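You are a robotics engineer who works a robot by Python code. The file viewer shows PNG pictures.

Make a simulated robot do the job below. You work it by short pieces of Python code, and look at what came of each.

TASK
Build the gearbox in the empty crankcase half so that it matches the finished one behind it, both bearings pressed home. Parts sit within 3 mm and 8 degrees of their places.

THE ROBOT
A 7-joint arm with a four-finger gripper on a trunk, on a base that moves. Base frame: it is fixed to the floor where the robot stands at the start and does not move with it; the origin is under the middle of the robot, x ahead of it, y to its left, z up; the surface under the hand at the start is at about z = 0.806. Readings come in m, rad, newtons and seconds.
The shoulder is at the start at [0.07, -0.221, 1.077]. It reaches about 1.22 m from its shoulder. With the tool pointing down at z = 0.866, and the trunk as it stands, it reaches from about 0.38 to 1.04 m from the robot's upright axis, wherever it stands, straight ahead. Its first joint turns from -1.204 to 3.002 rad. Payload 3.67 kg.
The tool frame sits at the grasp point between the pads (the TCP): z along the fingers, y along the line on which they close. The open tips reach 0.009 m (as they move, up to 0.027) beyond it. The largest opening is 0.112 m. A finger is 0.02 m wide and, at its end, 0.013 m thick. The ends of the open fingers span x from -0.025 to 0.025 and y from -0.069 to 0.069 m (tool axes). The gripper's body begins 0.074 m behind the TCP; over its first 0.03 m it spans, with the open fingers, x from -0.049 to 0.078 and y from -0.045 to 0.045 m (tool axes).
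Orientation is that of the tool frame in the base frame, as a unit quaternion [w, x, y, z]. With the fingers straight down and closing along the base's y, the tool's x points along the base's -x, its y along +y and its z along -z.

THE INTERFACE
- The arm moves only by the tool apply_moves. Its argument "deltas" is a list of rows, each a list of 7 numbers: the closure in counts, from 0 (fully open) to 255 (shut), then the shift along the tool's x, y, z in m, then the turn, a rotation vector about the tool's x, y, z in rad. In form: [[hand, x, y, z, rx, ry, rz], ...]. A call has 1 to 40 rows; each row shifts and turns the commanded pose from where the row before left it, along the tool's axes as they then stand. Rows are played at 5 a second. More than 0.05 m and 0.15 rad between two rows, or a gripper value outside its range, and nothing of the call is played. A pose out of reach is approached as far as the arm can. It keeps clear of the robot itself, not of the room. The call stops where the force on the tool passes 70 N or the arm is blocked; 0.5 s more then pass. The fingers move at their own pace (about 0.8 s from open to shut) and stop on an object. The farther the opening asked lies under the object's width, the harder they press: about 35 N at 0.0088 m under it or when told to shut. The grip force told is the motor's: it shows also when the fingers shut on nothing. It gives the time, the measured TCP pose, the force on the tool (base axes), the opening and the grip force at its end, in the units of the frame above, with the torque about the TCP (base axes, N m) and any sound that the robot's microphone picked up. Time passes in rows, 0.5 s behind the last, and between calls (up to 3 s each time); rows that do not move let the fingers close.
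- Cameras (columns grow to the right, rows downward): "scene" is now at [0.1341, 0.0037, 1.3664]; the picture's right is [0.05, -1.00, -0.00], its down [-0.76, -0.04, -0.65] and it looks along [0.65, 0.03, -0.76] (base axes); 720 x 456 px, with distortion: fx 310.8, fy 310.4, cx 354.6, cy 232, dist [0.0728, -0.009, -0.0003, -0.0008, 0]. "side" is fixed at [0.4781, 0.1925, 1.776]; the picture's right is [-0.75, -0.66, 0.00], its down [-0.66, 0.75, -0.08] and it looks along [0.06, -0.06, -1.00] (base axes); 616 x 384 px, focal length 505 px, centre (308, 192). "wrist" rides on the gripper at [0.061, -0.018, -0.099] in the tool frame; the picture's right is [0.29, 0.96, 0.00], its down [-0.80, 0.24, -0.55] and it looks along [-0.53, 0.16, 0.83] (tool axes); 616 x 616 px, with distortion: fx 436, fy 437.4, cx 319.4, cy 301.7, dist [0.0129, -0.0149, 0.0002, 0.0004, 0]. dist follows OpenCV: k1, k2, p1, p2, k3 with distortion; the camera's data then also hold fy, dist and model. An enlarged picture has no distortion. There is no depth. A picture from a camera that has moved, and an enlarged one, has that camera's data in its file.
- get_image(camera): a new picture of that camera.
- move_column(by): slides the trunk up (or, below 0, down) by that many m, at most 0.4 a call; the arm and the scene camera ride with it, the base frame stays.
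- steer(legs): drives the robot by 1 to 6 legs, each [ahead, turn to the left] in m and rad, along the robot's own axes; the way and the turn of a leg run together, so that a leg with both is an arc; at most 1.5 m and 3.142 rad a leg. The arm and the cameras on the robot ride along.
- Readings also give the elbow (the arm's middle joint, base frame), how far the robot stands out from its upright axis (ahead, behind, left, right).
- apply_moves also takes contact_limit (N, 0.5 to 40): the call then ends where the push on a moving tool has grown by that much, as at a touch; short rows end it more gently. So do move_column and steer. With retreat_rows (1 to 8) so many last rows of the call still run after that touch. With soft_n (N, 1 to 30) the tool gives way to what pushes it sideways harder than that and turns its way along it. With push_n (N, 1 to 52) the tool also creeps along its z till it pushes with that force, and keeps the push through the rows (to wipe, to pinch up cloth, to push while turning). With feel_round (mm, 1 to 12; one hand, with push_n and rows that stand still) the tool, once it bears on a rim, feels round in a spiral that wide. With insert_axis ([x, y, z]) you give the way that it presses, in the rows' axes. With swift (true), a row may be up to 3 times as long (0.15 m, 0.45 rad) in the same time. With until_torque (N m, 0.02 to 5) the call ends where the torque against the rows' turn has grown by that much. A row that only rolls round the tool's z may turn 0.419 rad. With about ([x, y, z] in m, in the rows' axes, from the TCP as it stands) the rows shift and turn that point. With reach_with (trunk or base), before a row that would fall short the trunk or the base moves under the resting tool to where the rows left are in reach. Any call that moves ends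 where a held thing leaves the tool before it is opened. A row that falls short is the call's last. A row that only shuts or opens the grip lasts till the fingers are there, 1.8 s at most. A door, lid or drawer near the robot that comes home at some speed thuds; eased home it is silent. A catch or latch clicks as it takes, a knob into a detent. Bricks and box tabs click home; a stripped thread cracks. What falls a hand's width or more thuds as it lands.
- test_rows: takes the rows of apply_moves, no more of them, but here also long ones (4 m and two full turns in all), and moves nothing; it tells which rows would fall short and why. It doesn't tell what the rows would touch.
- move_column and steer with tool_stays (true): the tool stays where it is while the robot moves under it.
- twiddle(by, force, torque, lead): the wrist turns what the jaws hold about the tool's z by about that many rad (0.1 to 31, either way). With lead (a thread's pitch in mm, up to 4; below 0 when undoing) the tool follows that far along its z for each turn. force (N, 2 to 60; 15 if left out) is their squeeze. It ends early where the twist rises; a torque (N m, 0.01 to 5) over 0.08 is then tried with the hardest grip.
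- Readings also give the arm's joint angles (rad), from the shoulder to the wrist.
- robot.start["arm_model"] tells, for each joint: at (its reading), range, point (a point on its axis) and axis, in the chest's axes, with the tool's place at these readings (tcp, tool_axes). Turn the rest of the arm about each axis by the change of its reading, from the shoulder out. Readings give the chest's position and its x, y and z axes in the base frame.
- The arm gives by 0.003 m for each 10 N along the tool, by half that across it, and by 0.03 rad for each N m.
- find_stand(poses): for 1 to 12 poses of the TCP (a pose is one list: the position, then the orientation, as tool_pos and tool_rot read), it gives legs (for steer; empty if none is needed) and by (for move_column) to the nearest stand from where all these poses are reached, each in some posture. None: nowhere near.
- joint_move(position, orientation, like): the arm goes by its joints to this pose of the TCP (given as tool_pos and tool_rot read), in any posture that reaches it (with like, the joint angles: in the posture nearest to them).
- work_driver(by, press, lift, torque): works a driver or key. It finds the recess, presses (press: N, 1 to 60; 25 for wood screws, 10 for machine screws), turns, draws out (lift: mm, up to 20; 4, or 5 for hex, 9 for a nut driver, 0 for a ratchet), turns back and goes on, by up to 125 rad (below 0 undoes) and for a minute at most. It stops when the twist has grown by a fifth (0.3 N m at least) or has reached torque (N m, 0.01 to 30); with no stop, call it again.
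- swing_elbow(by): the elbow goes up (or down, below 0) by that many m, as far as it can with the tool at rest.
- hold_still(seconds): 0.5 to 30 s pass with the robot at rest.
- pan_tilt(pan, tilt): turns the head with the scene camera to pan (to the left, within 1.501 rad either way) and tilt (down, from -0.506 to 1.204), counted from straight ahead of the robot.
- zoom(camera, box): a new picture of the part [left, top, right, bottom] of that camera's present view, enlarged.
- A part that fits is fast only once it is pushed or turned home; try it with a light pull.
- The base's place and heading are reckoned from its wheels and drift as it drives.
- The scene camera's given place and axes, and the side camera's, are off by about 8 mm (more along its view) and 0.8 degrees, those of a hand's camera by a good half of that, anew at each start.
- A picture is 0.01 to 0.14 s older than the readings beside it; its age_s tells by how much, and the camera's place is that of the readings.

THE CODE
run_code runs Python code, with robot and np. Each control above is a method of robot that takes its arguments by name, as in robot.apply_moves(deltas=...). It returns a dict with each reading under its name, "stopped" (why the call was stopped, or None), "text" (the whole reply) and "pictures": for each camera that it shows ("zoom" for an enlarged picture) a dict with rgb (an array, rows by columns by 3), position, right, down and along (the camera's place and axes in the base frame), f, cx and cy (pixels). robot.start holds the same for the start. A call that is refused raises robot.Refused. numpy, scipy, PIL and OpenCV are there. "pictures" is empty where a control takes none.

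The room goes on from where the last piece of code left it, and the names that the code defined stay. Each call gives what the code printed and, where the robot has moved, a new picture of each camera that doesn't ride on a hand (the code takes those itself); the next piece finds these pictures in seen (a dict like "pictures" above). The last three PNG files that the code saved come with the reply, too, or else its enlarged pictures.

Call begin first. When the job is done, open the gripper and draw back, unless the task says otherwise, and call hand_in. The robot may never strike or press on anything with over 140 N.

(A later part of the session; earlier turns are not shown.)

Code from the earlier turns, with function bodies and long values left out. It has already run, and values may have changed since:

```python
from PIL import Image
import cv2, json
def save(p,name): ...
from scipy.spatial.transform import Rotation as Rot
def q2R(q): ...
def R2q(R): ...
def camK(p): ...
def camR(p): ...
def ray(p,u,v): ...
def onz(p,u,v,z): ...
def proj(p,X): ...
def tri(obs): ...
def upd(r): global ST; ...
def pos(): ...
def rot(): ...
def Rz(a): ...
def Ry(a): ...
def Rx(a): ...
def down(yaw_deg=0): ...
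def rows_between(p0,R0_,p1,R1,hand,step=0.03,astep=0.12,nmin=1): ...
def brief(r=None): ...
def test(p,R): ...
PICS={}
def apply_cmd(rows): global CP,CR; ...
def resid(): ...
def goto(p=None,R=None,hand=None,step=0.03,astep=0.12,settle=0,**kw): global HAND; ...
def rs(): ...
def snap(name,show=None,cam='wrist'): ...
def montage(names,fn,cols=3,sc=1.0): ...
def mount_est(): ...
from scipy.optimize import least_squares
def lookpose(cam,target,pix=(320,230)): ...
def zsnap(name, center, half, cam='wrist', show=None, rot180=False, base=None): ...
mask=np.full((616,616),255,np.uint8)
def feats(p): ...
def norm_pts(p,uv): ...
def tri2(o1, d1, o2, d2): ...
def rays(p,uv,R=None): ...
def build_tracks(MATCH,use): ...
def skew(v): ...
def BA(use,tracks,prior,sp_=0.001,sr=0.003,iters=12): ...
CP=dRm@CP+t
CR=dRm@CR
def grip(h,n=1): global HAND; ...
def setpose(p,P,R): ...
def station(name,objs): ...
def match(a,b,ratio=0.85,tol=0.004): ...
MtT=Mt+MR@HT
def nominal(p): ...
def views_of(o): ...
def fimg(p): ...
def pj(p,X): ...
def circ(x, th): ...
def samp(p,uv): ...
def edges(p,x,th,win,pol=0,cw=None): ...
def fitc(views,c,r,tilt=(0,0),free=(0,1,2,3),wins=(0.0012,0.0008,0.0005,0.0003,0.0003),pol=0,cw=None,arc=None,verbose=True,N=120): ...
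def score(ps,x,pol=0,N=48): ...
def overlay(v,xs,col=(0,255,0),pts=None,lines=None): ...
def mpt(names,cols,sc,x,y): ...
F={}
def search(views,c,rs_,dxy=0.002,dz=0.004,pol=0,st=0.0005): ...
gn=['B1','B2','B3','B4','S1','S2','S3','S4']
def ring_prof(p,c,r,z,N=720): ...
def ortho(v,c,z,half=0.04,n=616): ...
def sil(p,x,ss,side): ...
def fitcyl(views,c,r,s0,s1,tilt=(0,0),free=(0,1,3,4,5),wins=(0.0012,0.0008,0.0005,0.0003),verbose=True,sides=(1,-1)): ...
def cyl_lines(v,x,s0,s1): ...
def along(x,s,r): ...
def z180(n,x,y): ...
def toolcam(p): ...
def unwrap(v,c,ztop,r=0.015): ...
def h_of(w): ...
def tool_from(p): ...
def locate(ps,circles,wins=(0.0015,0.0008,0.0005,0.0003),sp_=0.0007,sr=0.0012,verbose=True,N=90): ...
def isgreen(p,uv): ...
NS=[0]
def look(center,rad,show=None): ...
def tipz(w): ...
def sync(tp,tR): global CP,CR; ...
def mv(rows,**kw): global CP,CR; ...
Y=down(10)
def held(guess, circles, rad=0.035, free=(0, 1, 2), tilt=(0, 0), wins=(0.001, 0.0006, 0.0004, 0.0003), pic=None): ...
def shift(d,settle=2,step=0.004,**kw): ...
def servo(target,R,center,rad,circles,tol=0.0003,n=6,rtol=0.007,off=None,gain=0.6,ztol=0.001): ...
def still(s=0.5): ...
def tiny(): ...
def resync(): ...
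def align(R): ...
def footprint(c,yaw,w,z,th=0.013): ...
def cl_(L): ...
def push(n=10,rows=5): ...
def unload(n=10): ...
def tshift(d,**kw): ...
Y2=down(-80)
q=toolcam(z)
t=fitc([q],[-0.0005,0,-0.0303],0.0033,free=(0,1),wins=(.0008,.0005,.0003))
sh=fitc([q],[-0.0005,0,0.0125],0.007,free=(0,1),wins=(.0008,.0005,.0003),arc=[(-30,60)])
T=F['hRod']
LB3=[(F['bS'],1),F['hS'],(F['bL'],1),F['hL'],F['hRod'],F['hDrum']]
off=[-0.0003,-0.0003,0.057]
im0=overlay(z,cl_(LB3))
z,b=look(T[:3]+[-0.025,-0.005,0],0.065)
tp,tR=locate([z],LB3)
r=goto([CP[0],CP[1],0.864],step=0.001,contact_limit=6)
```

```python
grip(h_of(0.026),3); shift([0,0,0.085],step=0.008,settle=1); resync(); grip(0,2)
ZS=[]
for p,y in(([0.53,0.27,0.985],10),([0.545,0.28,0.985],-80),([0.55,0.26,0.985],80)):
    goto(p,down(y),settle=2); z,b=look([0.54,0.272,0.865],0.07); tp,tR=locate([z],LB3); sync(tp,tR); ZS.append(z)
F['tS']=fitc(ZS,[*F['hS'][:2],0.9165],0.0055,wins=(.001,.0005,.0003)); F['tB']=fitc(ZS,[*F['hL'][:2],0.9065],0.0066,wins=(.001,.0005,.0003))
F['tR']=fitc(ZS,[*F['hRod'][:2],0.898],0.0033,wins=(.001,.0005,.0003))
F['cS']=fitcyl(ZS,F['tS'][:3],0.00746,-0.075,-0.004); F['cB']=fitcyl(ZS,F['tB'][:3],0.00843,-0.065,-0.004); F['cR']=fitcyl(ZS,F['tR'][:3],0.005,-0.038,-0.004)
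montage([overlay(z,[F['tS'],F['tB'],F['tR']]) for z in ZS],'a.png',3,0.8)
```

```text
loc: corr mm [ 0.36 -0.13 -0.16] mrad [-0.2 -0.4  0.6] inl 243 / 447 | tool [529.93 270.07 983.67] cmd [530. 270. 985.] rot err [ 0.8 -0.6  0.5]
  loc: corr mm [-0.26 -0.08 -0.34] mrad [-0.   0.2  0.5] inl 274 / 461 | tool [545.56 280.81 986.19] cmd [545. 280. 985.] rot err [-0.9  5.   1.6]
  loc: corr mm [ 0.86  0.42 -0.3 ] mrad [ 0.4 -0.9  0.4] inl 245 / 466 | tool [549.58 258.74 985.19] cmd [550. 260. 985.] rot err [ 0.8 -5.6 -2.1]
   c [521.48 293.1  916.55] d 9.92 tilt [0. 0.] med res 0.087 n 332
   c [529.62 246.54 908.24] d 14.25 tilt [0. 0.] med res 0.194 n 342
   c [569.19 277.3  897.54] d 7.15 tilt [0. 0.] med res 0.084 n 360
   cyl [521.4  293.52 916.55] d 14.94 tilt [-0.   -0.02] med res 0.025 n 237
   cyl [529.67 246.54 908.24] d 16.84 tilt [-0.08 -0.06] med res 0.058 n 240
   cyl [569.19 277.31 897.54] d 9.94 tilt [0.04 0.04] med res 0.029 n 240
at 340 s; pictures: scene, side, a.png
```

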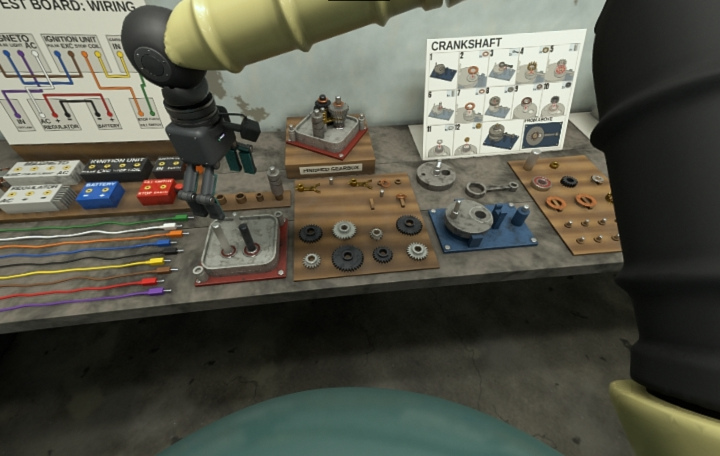

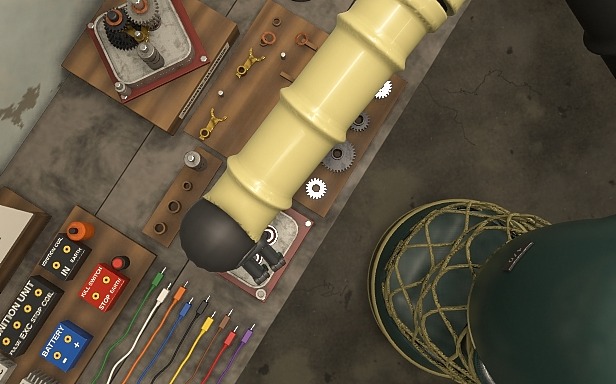

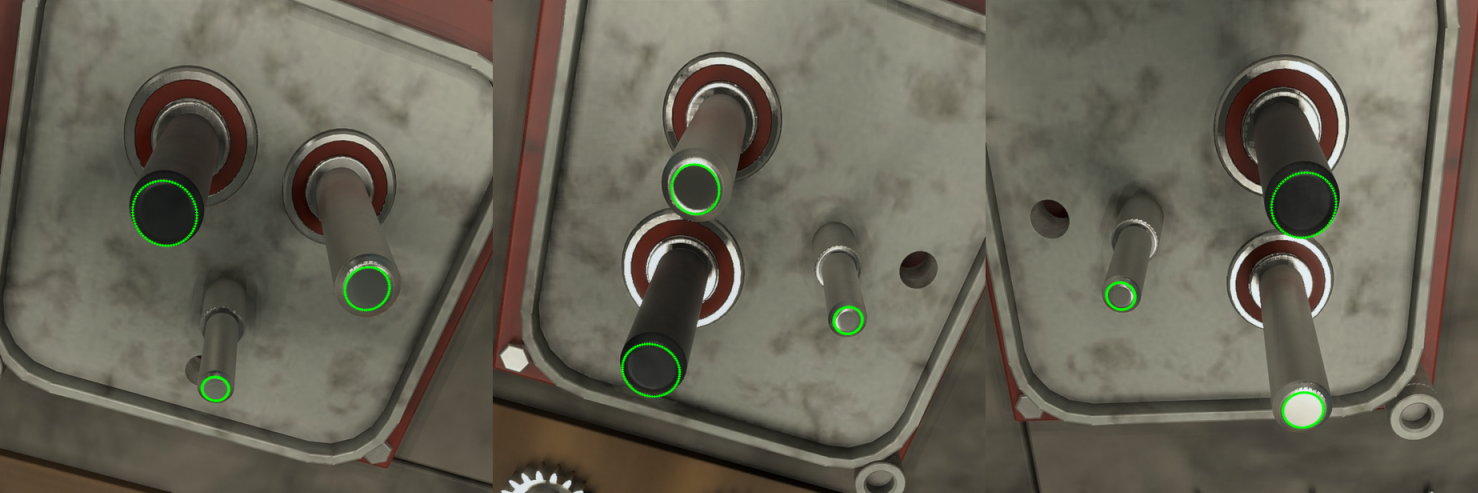

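```python
NT=dict(S1=14,B1=34,S2=18,B2=30,S3=22,B3=26,S4=27,B4=21)
TOOTH=np.array([[-2.3,1.2],[0,1.1],[1.9,0.45]])
def teeth_pts(c,z,N,ph,R=np.eye(3),tooth=None,m=3):
    tooth=TOOTH if tooth is None else tooth
    rr=np.linspace(-1.2,1.6,m); hw=np.interp(rr,tooth[:,0],tooth[:,1]); P_=[];Nn=[]
    a=ph+np.arange(N)*2*np.pi/N; er=np.c_[np.cos(a),np.sin(a),0*a]; et=np.c_[-np.sin(a),np.cos(a),0*a]
    for r_,h in zip(rr,hw):
        for s in(1,-1): P_.append((er*(N+r_)+s*et*h)/1000); Nn.append(s*et)
    return np.vstack(P_)@R.T+[c[0],c[1],z],np.vstack(Nn)@R.T
def teeth_poly(c,z,N,ph):
    out=[]
    for a in ph+np.arange(N)*2*np.pi/N:
        er=np.array([np.cos(a),np.sin(a),0]); et=np.array([-np.sin(a),np.cos(a),0])
        out.append([(er*(N+r_)+s*et*h)/1000+[c[0],c[1],z] for s,tt in((-1,TOOTH),(1,TOOTH[::-1])) for r_,h in tt])
    return out
def tscore(ps,c,z,N,ph,d=0.0003,tooth=None,sector=None):
    X,Nn=teeth_pts(c,z,N,ph,tooth=tooth); s=0
    if sector is not None:
        ang=np.arctan2(X[:,1]-c[1],X[:,0]-c[0]); k=np.cos(ang-sector[0])>np.cos(sector[1]); X,Nn=X[k],Nn[k]
    for p in ps:
        u1,u2=pj(p,X+Nn*d),pj(p,X-Nn*d); a,b=samp(p,u1),samp(p,u2); ok=(u1.min(1)>0)&(u1.max(1)<p['rgb'].shape[0]-1)
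        s+=(np.sqrt(np.linalg.norm(a-b,axis=1))*ok).mean()
    return s/len(ps)
def phase(ps,c,z,N,sector=None,verbose=True):
    ph=np.arange(0,1,1/60)*2*np.pi/N; s=np.array([tscore(ps,c,z,N,a,sector=sector) for a in ph]); i=s.argmax()
    if verbose: print('   phase %.2f deg of %.2f; score %.2f vs median %.2f'%(np.degrees(ph[i]),360/N,s[i],np.median(s)))
    return ph[i]
PH={}
for k in gn:
    ps=[PICS[v] for v in views_of(k)]; res=[]
    for z_ in np.arange(0.813,0.8165,0.0005):
        a=phase(ps,F[k],z_,NT[k],verbose=False); res.append((round(float(tscore(ps,F[k],z_,NT[k],a)),2),round(z_,4),round(float(np.degrees(a)),2)))
    print(k,sorted(res)[::-1][:3]); PH[k]=np.radians(max(res)[2]); zf=max(res)[1]
montage([overlay(views_of(k)[0],[],lines=teeth_poly(F[k],0.8147,NT[k],PH[k])) for k in('B1','S2','S3')],'a.png',3,0.9)
```

```text
B1 [(5.79, np.float64(0.814), 4.24), (5.63, np.float64(0.8135), 4.24), (5.08, np.float64(0.8145), 4.24)]
B2 [(5.32, np.float64(0.8135), 3.6), (4.9, np.float64(0.814), 3.6), (4.39, np.float64(0.813), 3.8)]
B3 [(4.38, np.float64(0.814), 3.23), (3.9, np.float64(0.8145), 3.23), (3.86, np.float64(0.8135), 3.69)]
B4 [(5.73, np.float64(0.814), 5.14), (5.61, np.float64(0.8135), 5.14), (4.9, np.float64(0.8145), 5.14)]
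S1 [(10.56, np.float64(0.814), 2.57), (10.36, np.float64(0.8135), 2.57), (7.93, np.float64(0.8145), 2.57)]
S2 [(8.54, np.float64(0.814), 17.33), (7.42, np.float64(0.8145), 17.67), (6.92, np.float64(0.8135), 17.33)]
S3 [(9.05, np.float64(0.8135), 1.64), (8.7, np.float64(0.814), 1.64), (7.57, np.float64(0.813), 1.64)]
S4 [(7.4, np.float64(0.8135), 12.89), (7.21, np.float64(0.814), 12.89), (5.86, np.float64(0.813), 0.0)]
at 340 s; pictures: a.png
```

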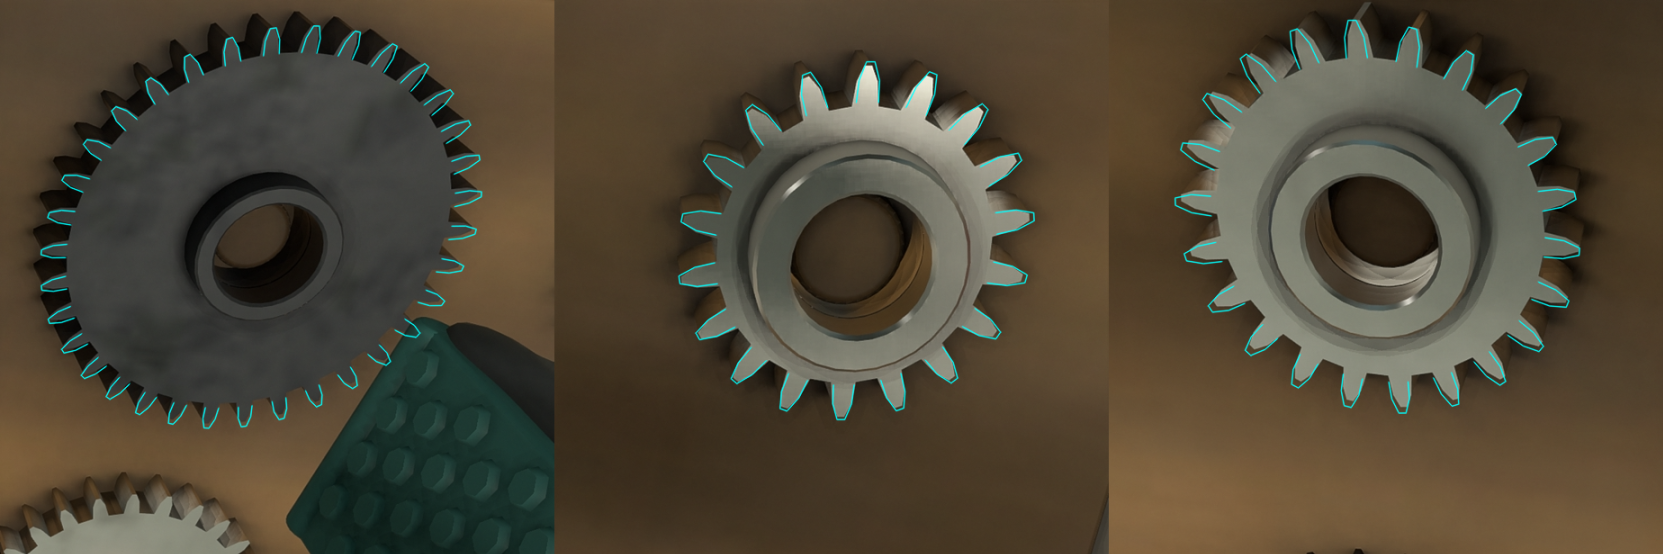

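```python
TOOTH=np.array([[-2.3,1.05],[-0.3,1.1],[1.8,0.4]])
def gear_model(k,hub=True):
    N=NT[k]; P_=[];T_=[]   # origin: face centre, z up, tooth 0 along +x
    for a in np.arange(N)*2*np.pi/N:
        er=np.array([np.cos(a),np.sin(a),0]); et=np.array([-np.sin(a),np.cos(a),0])
        for r_ in(-1.3,0.0,1.0):
            h=np.interp(r_,TOOTH[:,0],TOOTH[:,1]); dh=(np.interp(r_+.1,TOOTH[:,0],TOOTH[:,1])-h)/.1
            for s in(1,-1): P_.append((er*(N+r_)+s*et*h)/1000); T_.append(er+s*et*dh)
        b=a+np.pi/N; er=np.array([np.cos(b),np.sin(b),0]); et=np.array([-np.sin(b),np.cos(b),0])
        for s in(-0.8,0.8): P_.append((er*(N-2.5)+s*et)/1000); T_.append(et)
    if hub:
        for a in np.linspace(0,2*np.pi,60,endpoint=False):
            P_.append(np.array([np.cos(a),np.sin(a),0])*(0.00922 if k[0]=='B' else 0.00822)+[0,0,0.0069]); T_.append([-np.sin(a),np.cos(a),0])
    return np.array(P_),np.array(T_)
def fitmodel(ps,model,t0,R0_,free=range(6),wins=(0.0008,0.0005,0.0003,0.0003),sp_=0.002,sr=0.03,vis=None,verbose=True):
    M,Tn=model; z=np.zeros(6); free=list(free)
    def pose(z): return t0+z[:3],Rot.from_rotvec(z[3:]).as_matrix()@R0_
    for win in wins:
        t,R=pose(z); E=[]
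        for p in ps:
            X=M@R.T+t; uv=pj(p,X); tt=pj(p,X+Tn@R.T*1e-4)-uv; tt/=np.linalg.norm(tt,axis=1)[:,None]; n=np.c_[tt[:,1],-tt[:,0]]
            sc=np.linalg.norm(t-p['position'])/p['f']; w=max(1.5,win/sc); s=np.arange(-w,w+.01,.5)
            prof=samp(p,uv[:,None]+s[None,:,None]*n[:,None]); g=np.linalg.norm(np.gradient(prof,axis=1),axis=2)
            i=np.clip((g*np.exp(-0.5*(s/w)**2)).argmax(1),1,len(s)-2); k=np.arange(len(M)); a,b,c_=g[k,i-1],g[k,i],g[k,i+1]
            d=np.clip(0.5*(a-c_)/np.minimum(a-2*b+c_,-1e-6),-1,1); e=uv+(s[i]+d*.5)[:,None]*n
            ok=(b>1.2)&(uv.min(1)>3)&(uv.max(1)<612)&~isgreen(p,e)&~occl(p,X)
            if vis is not None: ok&=vis(p,X)
            E.append((p,M[ok],e[ok],n[ok],sc))
        fs=max(0.05,win*150)
        def f0(zz):
            y=z.copy(); y[free]=zz; t,R=pose(y); return np.concatenate([((pj(p,m@R.T+t)-e)*n).sum(1)*sc*1000 for p,m,e,n,sc in E]),y
        def f(zz):
            r,y=f0(zz); return np.r_[np.sign(r)*np.sqrt(np.log1p((r/fs)**2))*fs/0.2,y[:3]/sp_,y[3:]/sr]
        z[free]=least_squares(f,z[free],x_scale=[1e-3 if i<3 else 0.03 for i in free]).x
    r,_=f0(z[free]); t,R=pose(z)
    if verbose: print('   fit t',np.round(t*1000,2),'d',np.round(z[:3]*1000,2),'drot deg',np.round(np.degrees(z[3:]),2),'inl',int((abs(r)<0.1).sum()),'/',len(r))
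    return t,R
def occl(p,X):
    # hidden by the fingers? (boxes in the tool frame)
    if p.get('cam')!='wrist': return np.zeros(len(X),bool)
    tp,tR=tool_from(p); Xt=(X-tp)@tR; w=p['width']; tz=tipz(w); out=np.zeros(len(X),bool); D=Xt-MtT
    boxes=[]
    for sy in(1,-1):
        for xa,xb in((0.004,0.0255),(-0.0255,-0.004)):
            boxes+= [([xa,*sorted([sy*w/2,sy*(w/2+0.014)])[:1],tz-0.042],[xb,*sorted([sy*w/2,sy*(w/2+0.014)])[1:],tz]),
                     ([xa,*sorted([sy*(w/2+.002),sy*(w/2+0.021)])[:1],tz-0.06],[xb,*sorted([sy*(w/2+.002),sy*(w/2+0.021)])[1:],tz-0.032]),
                     ([xa,*sorted([sy*(w/4+.008),sy*(w/4+0.028)])[:1],-0.08],[xb,*sorted([sy*(w/4+.008),sy*(w/4+0.028)])[1:],tz-0.055])]
    for lo,hi in boxes:
        t1=(np.array(lo)-MtT)/D; t2=(np.array(hi)-MtT)/D; tn=np.minimum(t1,t2).max(1); tf=np.maximum(t1,t2).min(1); out|=(tn<tf)&(tn<0.99)&(tf>0)
    return out
def drawmodel(p,model,t,R):
    im=p['rgb'].copy(); X=model[0]@R.T+t; o=occl(p,X)
    for u,h in zip(pj(p,X),o):
        if abs(u).max()<5000 and not h: cv2.circle(im,(int(u[0]*16),int(u[1]*16)),20,(0,255,0),-1,cv2.LINE_AA,4)
    return im
GP={}
for k in gn:
    print(k,end=''); GP[k]=fitmodel([PICS[v] for v in views_of(k)],gear_model(k),np.r_[F[k][:2],0.8138],Rz(PH[k]),free=(0,1,2,5))
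def gear_rel(k,t,R,free=(0,1,2),rad=None,**kw):
    # pose of a gear (world guess t,R) in the tool frame, from a new picture
    z,b=look(t,rad or NT[k]/1000+0.012); tp,tR=tool_from(z)
    t2,R2=fitmodel([z],gear_model(k),t,R,free=free,**kw); return t2,R2,tp,tR,z
def pick_gear(k,yaw,w_open=0.036):
    t,R=GP[k]; t=np.r_[t[:2],0.8138]; Yk=down(yaw); off=np.array([-0.0004,0.0001,0.025])
    goto([t[0],t[1],max(CP[2],0.92)],Yk,hand=h_of(w_open)); goto([t[0],t[1],0.857],Yk,step=0.015,settle=2)
    for i in range(4):
        t2,R2,tp,tR,z=gear_rel(k,t,R,wins=(0.0012,0.0008,0.0005,0.0003),sp_=0.0008,verbose=False); tp=tp-(t2-t); sync(tp,tR)
        e=t-(tp+tR@off); e[2]=0.856-tp[2]; er=Rot.from_matrix(Yk@tR.T).as_rotvec(); print('  err',np.round(e*1000,2),np.round(er*1000,1))
        rok=np.linalg.norm(er[:2])<0.006
        if (np.linalg.norm(e[:2])<0.0005 and rok) or i==3: break
        d=e*(0.65 if np.linalg.norm(e[:2])<0.0015 else 0.85); d[2]=min(d[2],0)
        goto(tp+d,tR if rok else Rot.from_rotvec(er*0.65).as_matrix()@tR,settle=2)
    return drawmodel(z,gear_model(k),t2,R2)
goto([0.55,0.2,0.985],Y)
im=pick_gear('B1',10); Image.fromarray(im).save('a.png')
```

```text
B1   fit t [534.09  42.12 813.79] d [-0.07  0.05 -0.01] drot deg [0.   0.   0.11] inl 461 / 1309
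B2   fit t [639.05 -98.26 813.74] d [-0.08  0.17 -0.06] drot deg [0.   0.   0.07] inl 540 / 1312
B3   fit t [598.18 132.81 813.86] d [0.2  0.11 0.06] drot deg [ 0.    0.   -0.05] inl 280 / 826
B4   fit t [547.03 -34.75 813.83] d [ 0.02 -0.01  0.03] drot deg [0.  0.  0.2] inl 306 / 678
S1   fit t [603.39 -20.23 813.79] d [ 0.01 -0.   -0.01] drot deg [0.   0.   0.11] inl 336 / 658
S2   fit t [520.2  119.22 814.13] d [ 0.13 -0.06  0.33] drot deg [0.   0.   0.24] inl 127 / 389
S3   fit t [ 560.17 -111.62  813.7 ] d [-0.07 -0.01 -0.1 ] drot deg [ 0.    0.   -0.12] inl 242 / 616
S4   fit t [612.91  55.5  813.83] d [-0.15 -0.05  0.03] drot deg [0.   0.   0.08] inl 536 / 1212
  err [-0.58 -0.36 -1.4 ] [0.3 0.3 1.2]
  err [-0.08  0.1  -0.89] [-1.1 -0.2  0.3]
at 347 s; pictures: scene, side, a.png
```

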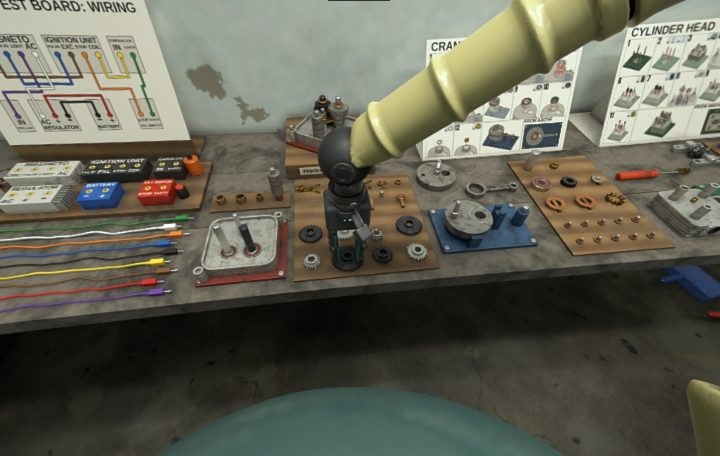

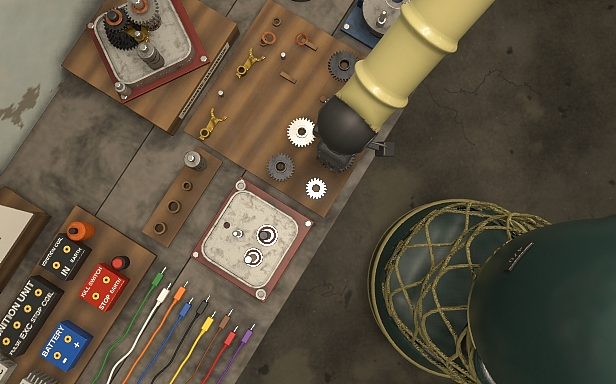

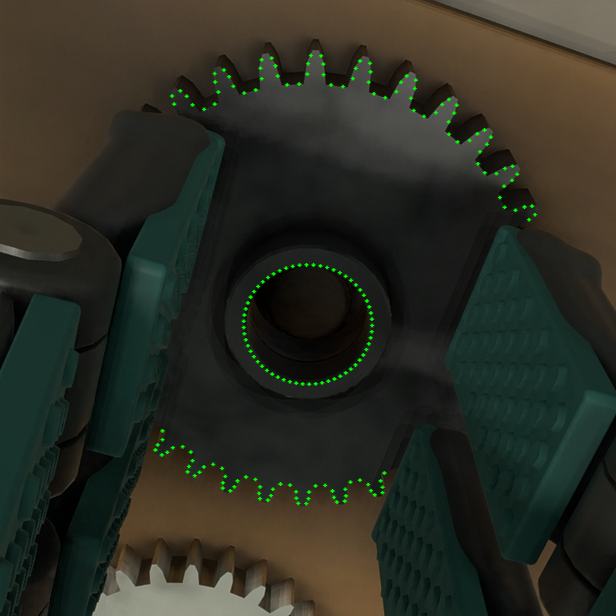

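```python
HELD={}
def grab_gear(k,squeeze=0.0075,wpre=0.031):
    t,R=GP[k]; t=np.r_[t[:2],0.8138]; dh=0.021 if k=='S1' else 0.024; wn=np.sqrt(dh**2-0.009**2)-0.0008
    grip(h_of(wpre),1)
    goto([CP[0],CP[1],0.846],step=0.003,contact_limit=3)
    r=goto([CP[0],CP[1],0.8385],step=0.0007,contact_limit=2.0); print('  touch' if r['stopped'] else '  NO TOUCH',np.round(pos()*1000,1))
    t2,R2,tp,tR,z=gear_rel(k,t,R,wins=(0.0012,0.0008,0.0005,0.0003),sp_=0.0008,verbose=False); print('  before grip',np.round(tR.T@(t2-tp)*1000,2))
    grip(h_of(wn+0.003),1); grip(h_of(wn-squeeze),3); still()
    t2,R2,tp,tR,z=gear_rel(k,t2,R2,free=(0,1,2,5),wins=(0.0012,0.0008,0.0005,0.0003),sp_=0.0008,verbose=False); HELD[k]=(tR.T@(t2-tp),tR.T@R2); print('  gripped',np.round(HELD[k][0]*1000,2))
    shift([0,0,0.012],step=0.003,settle=0); shift([0,0,0.03],step=0.01,settle=1); still()
    return held_gear(k)
def held_gear(k):
    ht,hR=HELD[k]; z,b=look(pos()+rot()@ht,NT[k]/1000+0.012); tp,tR=tool_from(z)
    t2,R2=fitmodel([z],gear_model(k),tp+tR@ht,tR@hR,sp_=0.0005,sr=0.02); HELD[k]=(tR.T@(t2-tp),tR.T@R2)
    print('  held',np.round(HELD[k][0]*1000,2),'axis',np.round(np.degrees(HELD[k][1][:2,2]),2))
    return drawmodel(z,gear_model(k),t2,R2)
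im=grab_gear('B1'); Image.fromarray(im).save('a.png')
```

```text
EXTRA: ["stopped in row 7: the force on the tool changed by as much as was asked; the commanded pose now lies on the row's line, as far along as the tool got"]
  touch [534.7  42.8 840.9]
  before grip [-0.06  0.15 27.68]
  meanF [-0.21, 0.84, 0.5] T [0.01, -0.02, 0.0] pos [533.5  41.6 840.7] w 0.0215 g 27.8
  gripped [-0.62  0.18 27.48]
  meanF [-0.13, 0.73, -1.74] T [0.05, 0.0, 0.01] pos [532.6  42.  882.8] w 0.0215 g 27.2
   fit t [533.56  41.68 855.85] d [ 0.01 -0.01 -0.04] drot deg [0.38 0.22 0.05] inl 90 / 143
  held [-0.63  0.16 27.52] axis [-0.19 -0.38]
at 356 s; pictures: scene, side, a.png
```

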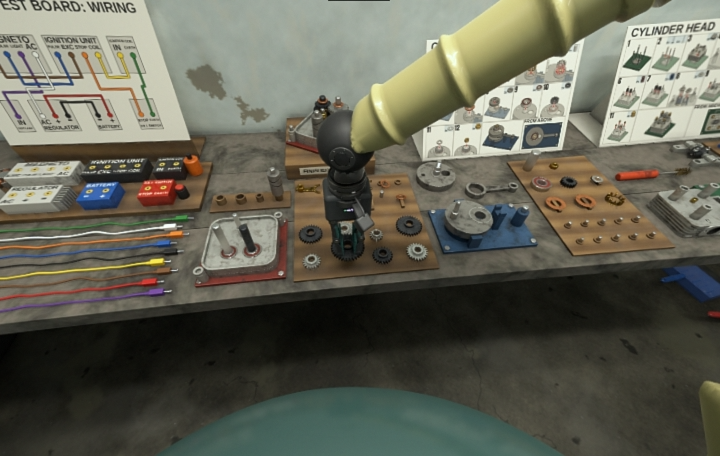

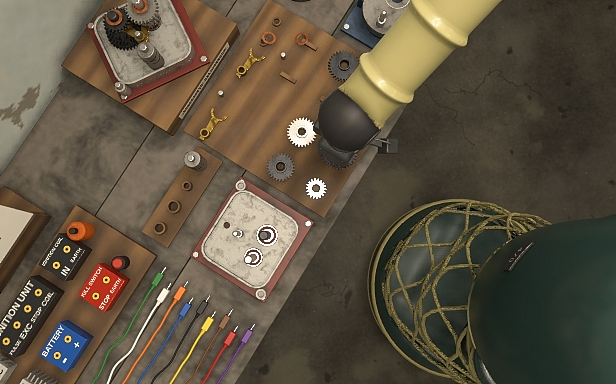

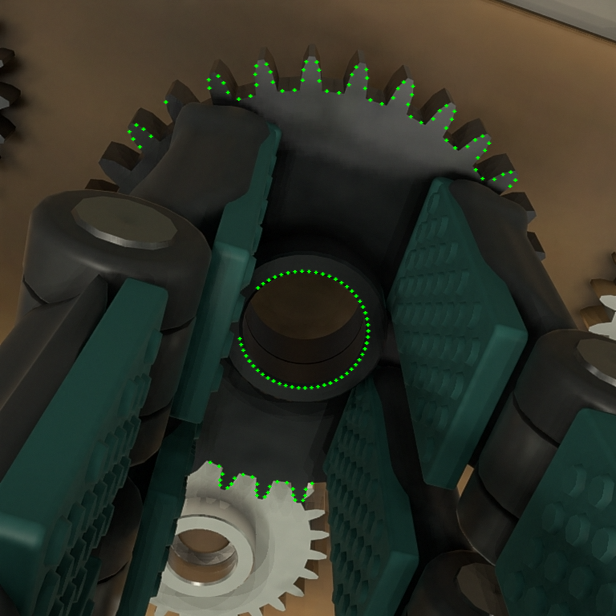

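```python
O=(F['boss1'][:3]+F['boss2'][:3])/2; d=F['hS2'][:2]-F['hL2'][:2]; AV=np.arctan2(d[1],d[0]); AU=AV-np.pi/2; print(O,np.degrees(AU))
U=np.array([np.cos(AU),np.sin(AU),0]); V=np.array([np.cos(AV),np.sin(AV),0])
for k in('hL2','hS2','hRod','hDrum','boss1','boss2'): print(k,np.round((F[k][:3]-O)@U*1000,2),np.round((F[k][:3]-O)@V*1000,2))
CV=['b0','b1','b2','b3','c0','c1','c2','c3','c4','t2']
def cline(ax,off,z,s): 
    A,B_=(U,V) if ax=='u' else (V,U); X=np.r_[O[:2],0]+A*off+np.array(s)[:,None]*B_; X[:,2]=z; return X,A,B_
offs=np.arange(0.062,0.098,0.0002); zs=np.arange(0.798,0.846,0.0004); ims=[]; peaks={}
from scipy.ndimage import maximum_filter
for ax in'uv':
    for sg in(1,-1):
        Sx=np.zeros((len(zs),len(offs))); cnt=np.zeros_like(Sx)
        for v in CV:
            p=PICS[v]
            for i,z_ in enumerate(zs):
                A,B_=(U,V) if ax=='u' else (V,U)
                X=(np.r_[O[:2],z_]+sg*offs[:,None,None]*A+np.linspace(-0.04,0.04,15)[None,:,None]*B_).reshape(-1,3)
                uv=pj(p,X); iu=np.clip(np.round(uv).astype(int),0,615); ok=((uv.min(1)>2)&(uv.max(1)<613)&(mask[iu[:,1],iu[:,0]]>0)).reshape(len(offs),-1)
                a=samp(p,uv).reshape(len(offs),-1,3); g=np.linalg.norm(np.gradient(a,axis=0),axis=2)
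                Sx[i]+=(np.sqrt(g)*ok).sum(1); cnt[i]+=ok.sum(1)
        Sx/=np.maximum(cnt,1); mx=(Sx==maximum_filter(Sx,(15,7))); ii=np.argwhere(mx); ii=ii[np.argsort(-Sx[mx])][:6]
        print(ax,sg,[(round(offs[j]*1000,1),round(zs[i]*1000,1),round(Sx[i,j],2)) for i,j in ii].__repr__().replace('np.float64',''))
tiny()
```

```text
[0.5467 0.2714 0.8411] 9.711842770363345
hL2 -21.02 -21.82
hS2 -21.02 26.07
hRod 22.93 2.1
hDrum 52.94 2.13
boss1 69.03 -73.85
boss2 -69.03 73.85
u 1 [((72.8), (838.4), (3.45)), ((69.4), (837.6), (3.34)), ((74.2), (824.0), (2.74)), ((69.4), (828.8), (2.62)), ((77.0), (818.0), (2.54)), ((66.0), (845.6), (2.46))]
u -1 [((68.8), (838.0), (4.35)), ((65.4), (838.0), (4.25)), ((67.4), (830.0), (3.39)), ((67.8), (825.6), (3.31)), ((65.0), (829.6), (3.2)), ((69.4), (820.0), (3.0))]
v 1 [((73.8), (838.8), (3.86)), ((70.4), (837.6), (3.5)), ((72.6), (832.8), (2.96)), ((72.6), (825.2), (2.81)), ((79.0), (816.0), (2.73)), ((76.6), (829.2), (2.72))]
v -1 [((73.8), (838.8), (3.88)), ((70.4), (837.6), (3.84)), ((73.0), (831.2), (3.25)), ((71.4), (844.8), (3.01)), ((72.6), (824.8), (2.96)), ((69.6), (830.4), (2.78))]
at 356 s; pictures: a.png
```

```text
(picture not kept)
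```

```python
def case_model(extra=()):
    P_=[];T_=[]
    for ax,off_,z_ in(('u',72.8,838.4),('u',69.4,837.8),('u',-68.8,838.2),('u',-65.4,837.9),('v',73.8,838.6),('v',70.4,837.7),('v',-73.8,838.6),('v',-70.4,837.7)):
        X,A,B_=cline(ax,off_/1000,z_/1000,np.linspace(-0.042,0.042,28)); P_+=list(X); T_+=[B_]*len(X)
    for x in [F['boss1'],F['boss2'],F['boss1i'],F['boss2i']]+list(extra):
        th=np.linspace(0,2*np.pi,int(20+x[3]*2000),endpoint=False); P_+=list(circ(x,th)); T_+=list(np.c_[-np.sin(th),np.cos(th),0*th])
    return np.array(P_)-O,np.array(T_)
CM=case_model([F['hDrum']])
DISCS=[]   # (centre, radius) of things that hide the case
def vis_fn(extra):
    def vis(p,X):
        ok=np.ones(len(X),bool)
        for c_,r_ in DISCS+extra:
            s=(c_[2]-p['position'][2])/(X[:,2]-p['position'][2]); Q=p['position']+(X-p['position'])*s[:,None]
            ok&=~((np.linalg.norm(Q[:,:2]-c_[:2],axis=1)<r_)&(s<0.995))
        q=dict(p); q.update(f=436.,cx=319.4,cy=301.7); iu=np.clip(np.round(pj(q,X)).astype(int),0,615)
        return ok&(bodymask[iu[:,1],iu[:,0]]>0)
    return vis
bodymask=np.full((616,616),255,np.uint8); cv2.fillPoly(bodymask,[np.array([[0,360],[85,345],[150,355],[185,420],[510,480],[560,455],[616,450],[616,616],[0,616]])],0)
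def locate_case(extra=[],model=None,verbose=False):
    model=CM if model is None else model
    NS[0]+=1; n='L%d'%NS[0]; b=snap(n); setpose(b,*nominal(b))
    zs_=[zsnap(n+'z%d'%i,c_,150) for i,c_ in enumerate(((160,150),(456,150),(308,400)))]
    for z in zs_: setpose(z,*nominal(z))
    t,R=fitmodel(zs_,model,O.copy(),np.eye(3),wins=(0.0015,0.0009,0.0005,0.0004),sp_=0.0007,sr=0.0012,vis=vis_fn(extra),verbose=verbose)
    P_=R.T@(b['position']-t)+O; Rc=R.T@camR(b)
    for z in zs_+[b]: setpose(z,P_,Rc)
    tp,tR=tool_from(b); return tp,tR,b
def servo2(target,R,off,extra=lambda:[],tol=0.0005,n=5,rtol=0.006,gain=0.6,ztol=0.0012):
    off=np.array(off)
    for i in range(n):
        tp,tR,b=locate_case(extra(),verbose=(i==0)); sync(tp,tR)
        e=np.array(target)-tp; e[:2]-=(tR@off)[:2]; er=Rot.from_matrix(R@tR.T).as_rotvec()
        print('  servo err mm',np.round(e*1000,2),'mrad',np.round(er*1000,1),'| vs reading',np.round((tp-pos())*1000,1))
        rok=np.linalg.norm(er[:2])<rtol and abs(er[2])<2*rtol
        if (np.linalg.norm(e[:2])<tol and abs(e[2])<ztol and rok) or i==n-1: break
        Rn=tR if rok else Rot.from_rotvec(er*0.65).as_matrix()@tR
        d=e*(gain if np.linalg.norm(e)<0.0015 else 0.85)
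        if abs(e[2])<ztol*0.7: d[2]=0
        d[:2]-=(Rn@off-tR@off)[:2]
        goto(tp+d,Rn,settle=2)
    return b,e
def gear_extra(k): return lambda:[(pos()+rot()@(HELD[k][0]+[0,0,dz]),NT[k]/1000+0.003) for dz in(0,0.008)]
k='B1'; AXB=np.array([0.52966,0.24645]); AXS=np.array([0.5215,0.29355]); AXR=np.array([0.5691,0.27733])
resync(); goto([CP[0],CP[1],0.98],Y); goto([*AXB,0.98],Y,step=0.02); goto([*AXB,0.948],step=0.008,settle=2)
b,e=servo2([*AXB,0.947],Y,HELD[k][0]+[0,0,0.008],gear_extra(k))
im=drawmodel(b,CM,O,np.eye(3)); im2=held_gear(k); montage([im,im2],'a.png',2,0.9)
```

```text
fit t [546.92 271.69 841.26] d [0.23 0.27 0.17] drot deg [ 0.01 -0.01 -0.01] inl 94 / 175
  servo err mm [-0.97 -0.87 -1.78] mrad [0.6 0.  1. ] | vs reading [-1.  -1.3 -0.2]
  servo err mm [-0.4   0.58 -0.93] mrad [ 0.1 -0.8  1.4] | vs reading [-0.4 -1.4 -1.1]
  servo err mm [ 0.39 -0.43  0.35] mrad [ 0.1 -0.5  1.6] | vs reading [ 0.8 -0.1 -0.8]
  servo err mm [ 0.01 -0.21  0.17] mrad [ 0.1 -0.7  1.4] | vs reading [ 0.8 -0.1 -0.8]
   fit t [528.94 246.46 919.88] d [ 0.02  0.02 -0.02] drot deg [-0.04  0.04 -0.01] inl 84 / 131
  held [-0.65  0.18 27.54] axis [-0.24 -0.35]
at 363 s; pictures: scene, side, a.png
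```

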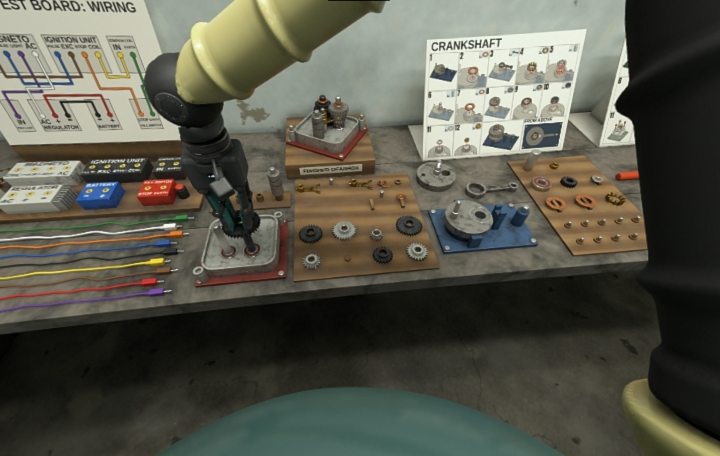

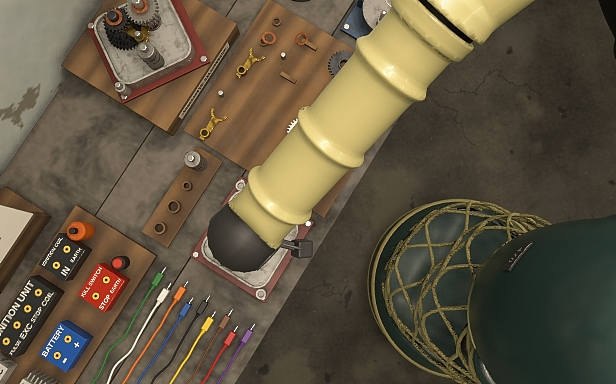

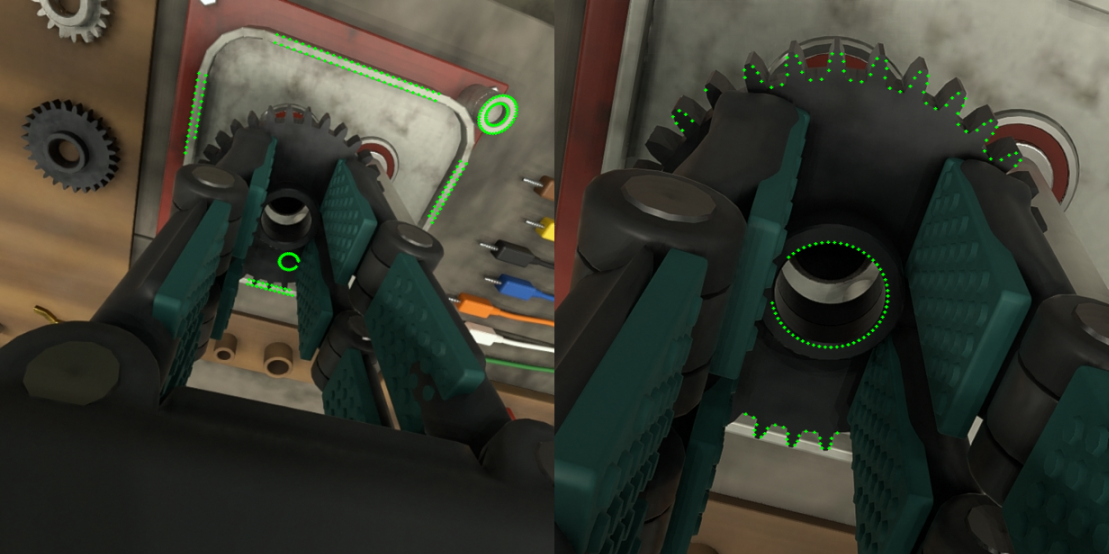

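```python
def lower(z,step=0.002,lim=5):
    r=goto([CP[0],CP[1],z],step=step,contact_limit=lim); print('  lower->',np.round(pos()*1000,1),'F',r['ft_force'],'T',r['torque'],'STOP' if r['stopped'] else '')
    return bool(r['stopped'])
_mv=mv
def mv(rows,**kw):
    global CP,CR
    r=upd(robot.apply_moves(deltas=rows,**kw))
    special=any(k in kw for k in('push_n','soft_n','feel_round','about'))
    if r.get('stopped') or special:
        CP=pos().copy()
        if special: CR=rot().copy()
    else:
        apply_cmd(rows)
    extra=[l for l in r['text'].split('\n') if not any(l.startswith(k) for k in('time','tool_','ft_force','torque','width','grasp_force','joint an','elbow','trunk tr','robot x','stands','chest','head pan','mean force','joints allow'))]
    extra=[l[:20]+'..contact' if 'changed by as much as was asked' in l else l for l in extra]
    if extra: print('EXTRA:',extra)
    return r
for z_,st in((0.930,0.001),(0.905,0.002),(0.878,0.002),(0.866,0.001)):
    if lower(z_,st): break
still()
im2=held_gear(k); Image.fromarray(im2).resize((450,450)).save('a.png')
zsnap('tmp2',[*AXB,0.845],35,cam='scene',show='b.png');
```

```text
lower-> [531.6 246.6 929.3] F [-0.2, 0.9, -1.3] T [0.01, 0.0, 0.01] 
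  lower-> [529.8 246.5 904.8] F [-1.6, -0.6, -1.9] T [0.0, 0.04, 0.0] 
  lower-> [529.6 247.2 877.7] F [-0.8, 0.1, -2.0] T [-0.01, 0.04, 0.0] 
EXTRA: ['stopped in row 13: t..contact']
  lower-> [530.  246.6 869.6] F [-0.1, 0.1, -1.9] T [-0.02, 0.01, -0.01] STOP
  meanF [-0.36, 0.26, -2.06] T [0.01, -0.01, -0.04] pos [530.  246.6 869.6] w 0.0215 g 27.7
   fit t [530.61 246.62 841.83] d [ 0.04  0.02 -0.16] drot deg [-0.38 -0.16 -0.01] inl 41 / 99
  held [-0.69  0.19 27.7 ] axis [-0.14  0.06]
at 377 s; pictures: scene, side, a.png, b.png
```

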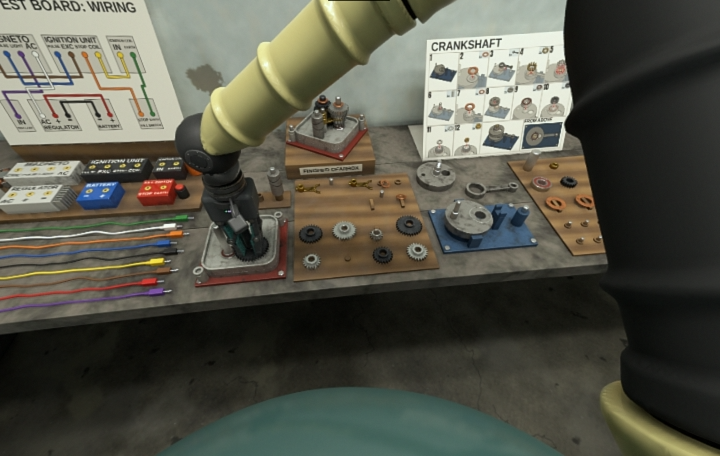

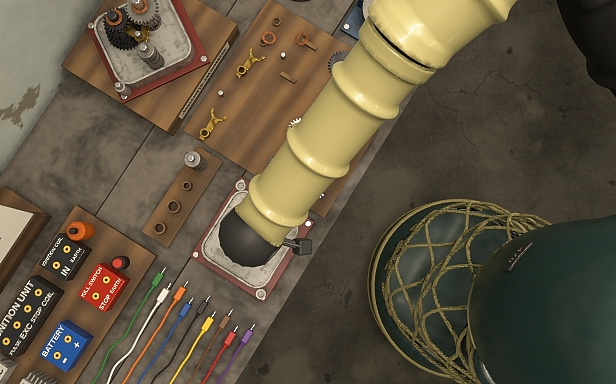

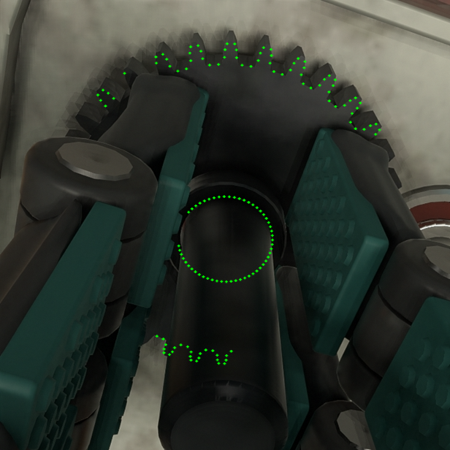

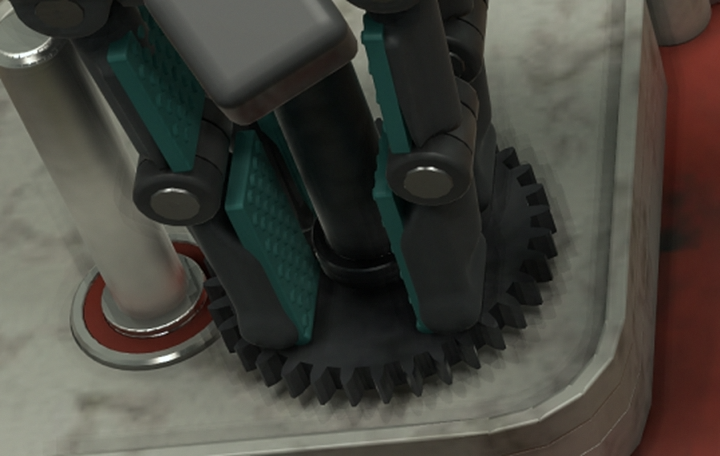

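```python
PL={}
def release(w=0.029,zup=0.975):
    grip(h_of(w),3)
    r=goto([CP[0],CP[1],CP[2]+0.012],step=0.003,contact_limit=4)
    assert not r['stopped']
    r=goto([CP[0],CP[1],zup],step=0.005,contact_limit=5); assert not r['stopped']
    resync()
def measure_placed(k,ax,zf,view=None,free=(2,5)):
    grip(0,1)
    if view is not None: goto(view[0],down(view[1]),settle=2)
    tp,tR,b=locate_case(); sync(tp,tR)
    z,_=look([ax[0],ax[1],zf],NT[k]/1000+0.012); setpose(z,b['position'],camR(b))
    ph=phase([z],ax,zf,NT[k]); t,R=fitmodel([z],gear_model(k,False),np.r_[ax,zf],Rz(ph),free=free)
    PL[k]=(t,np.arctan2(R[1,0],R[0,0])); return drawmodel(z,gear_model(k,False),t,R)
release()
DISCS=[(np.r_[AXB,0.842],0.037)]
im0=measure_placed('B1',AXB,0.842,([0.54,0.26,0.975],10))
goto([0.56,0.1,0.975],Y); im1=pick_gear('S1',10,0.034)
montage([im0,im1],'a.png',2,0.8)
```

```text
phase 3.71 deg of 10.59; score 4.10 vs median 3.24
   fit t [529.66 246.45 843.66] d [0.   0.   1.66] drot deg [0.   0.   0.19] inl 75 / 209
  err [-0.07  0.05  0.68] [-6.6  3.3  1.4]
  err [-0.27  0.24 -0.34] [ 2.9 -6.3  1.8]
  err [-0.75 -0.27  0.41] [ 2.3  1.9 -6.7]
  err [-0.72 -0.33  0.42] [ 2.2  2.  -6.6]
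at 393 s; pictures: scene, side, a.png
```

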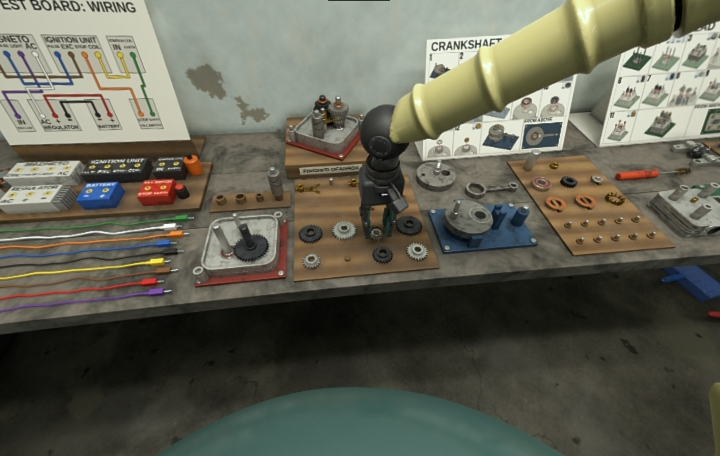

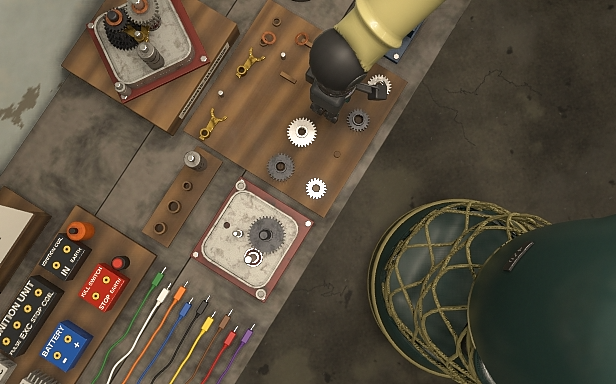

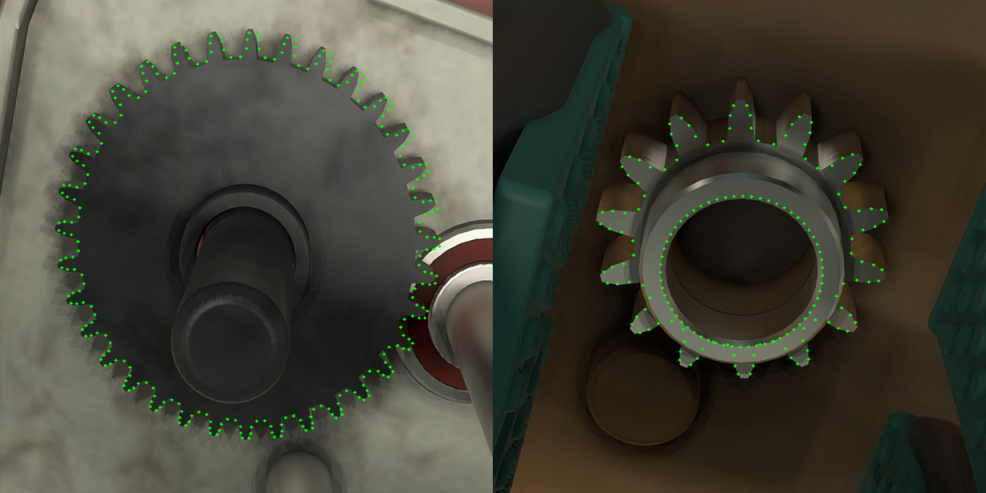

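```python
zB1=[n for n in PICS if n.startswith('L') and n.endswith('z') and abs(PICS[n]['width']-0.112)<0.002][-1]
t,R=fitmodel([PICS[zB1]],gear_model('B1',False),np.r_[AXB,0.842],Rz(np.radians(4.2)),free=(0,1,2,5)); PL['B1']=(t,np.arctan2(R[1,0],R[0,0])); print(np.degrees(PL['B1'][1]))
im0=drawmodel(PICS[zB1],gear_model('B1',False),t,R)
shift([-0.0005,-0.0002,0],settle=1)
im1=grab_gear('S1',wpre=0.028)
def mesh_yaw(k,other,yaw0=10):
    # tool yaw (deg) near yaw0 at which the held gear k meshes with the placed gear 'other'
    a_o=AV if other[0]=='B' else AV+np.pi; a_k=a_o+np.pi; No,Nk=NT[other],NT[k]
    po=2*np.pi/No; d=(PL[other][1]-a_o+po/2)%po-po/2      # nearest tooth of the other, off the centre line
    want=a_k-d*No/Nk+np.pi/Nk
    R=down(yaw0)@HELD[k][1]; cur=np.arctan2(R[1,0],R[0,0]); pk=2*np.pi/Nk
    return yaw0+np.degrees((want-cur+pk/2)%pk-pk/2)
print(mesh_yaw('S1','B1'))
montage([im0,im1],'a.png',2,0.8)
```

```text
fit t [530.45 246.2  840.94] d [ 0.79 -0.25 -1.06] drot deg [0.   0.   0.19] inl 130 / 259
4.387392428288248
EXTRA: ['stopped in row 11: t..contact']
  touch [603.4 -19.6 840.6]
  before grip [-0.37 -0.07 26.33]
  meanF [-0.38, 0.08, 0.29] T [0.0, -0.04, 0.0] pos [602.3 -18.2 840.6] w 0.0178 g 24.8
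  gripped [-0.57 -0.39 26.74]
  meanF [-0.01, -0.03, 0.01] T [0.0, 0.0, -0.03] pos [602.7 -20.  882.3] w 0.0178 g 24.6
   fit t [602.92 -20.38 854.86] d [-0.08  0.54 -0.05] drot deg [-0.87  0.83  1.32] inl 53 / 81
  held [-0.59  0.16 26.78] axis [-1.04  0.63]
16.702924102457626
at 403 s; pictures: scene, side, a.png
```

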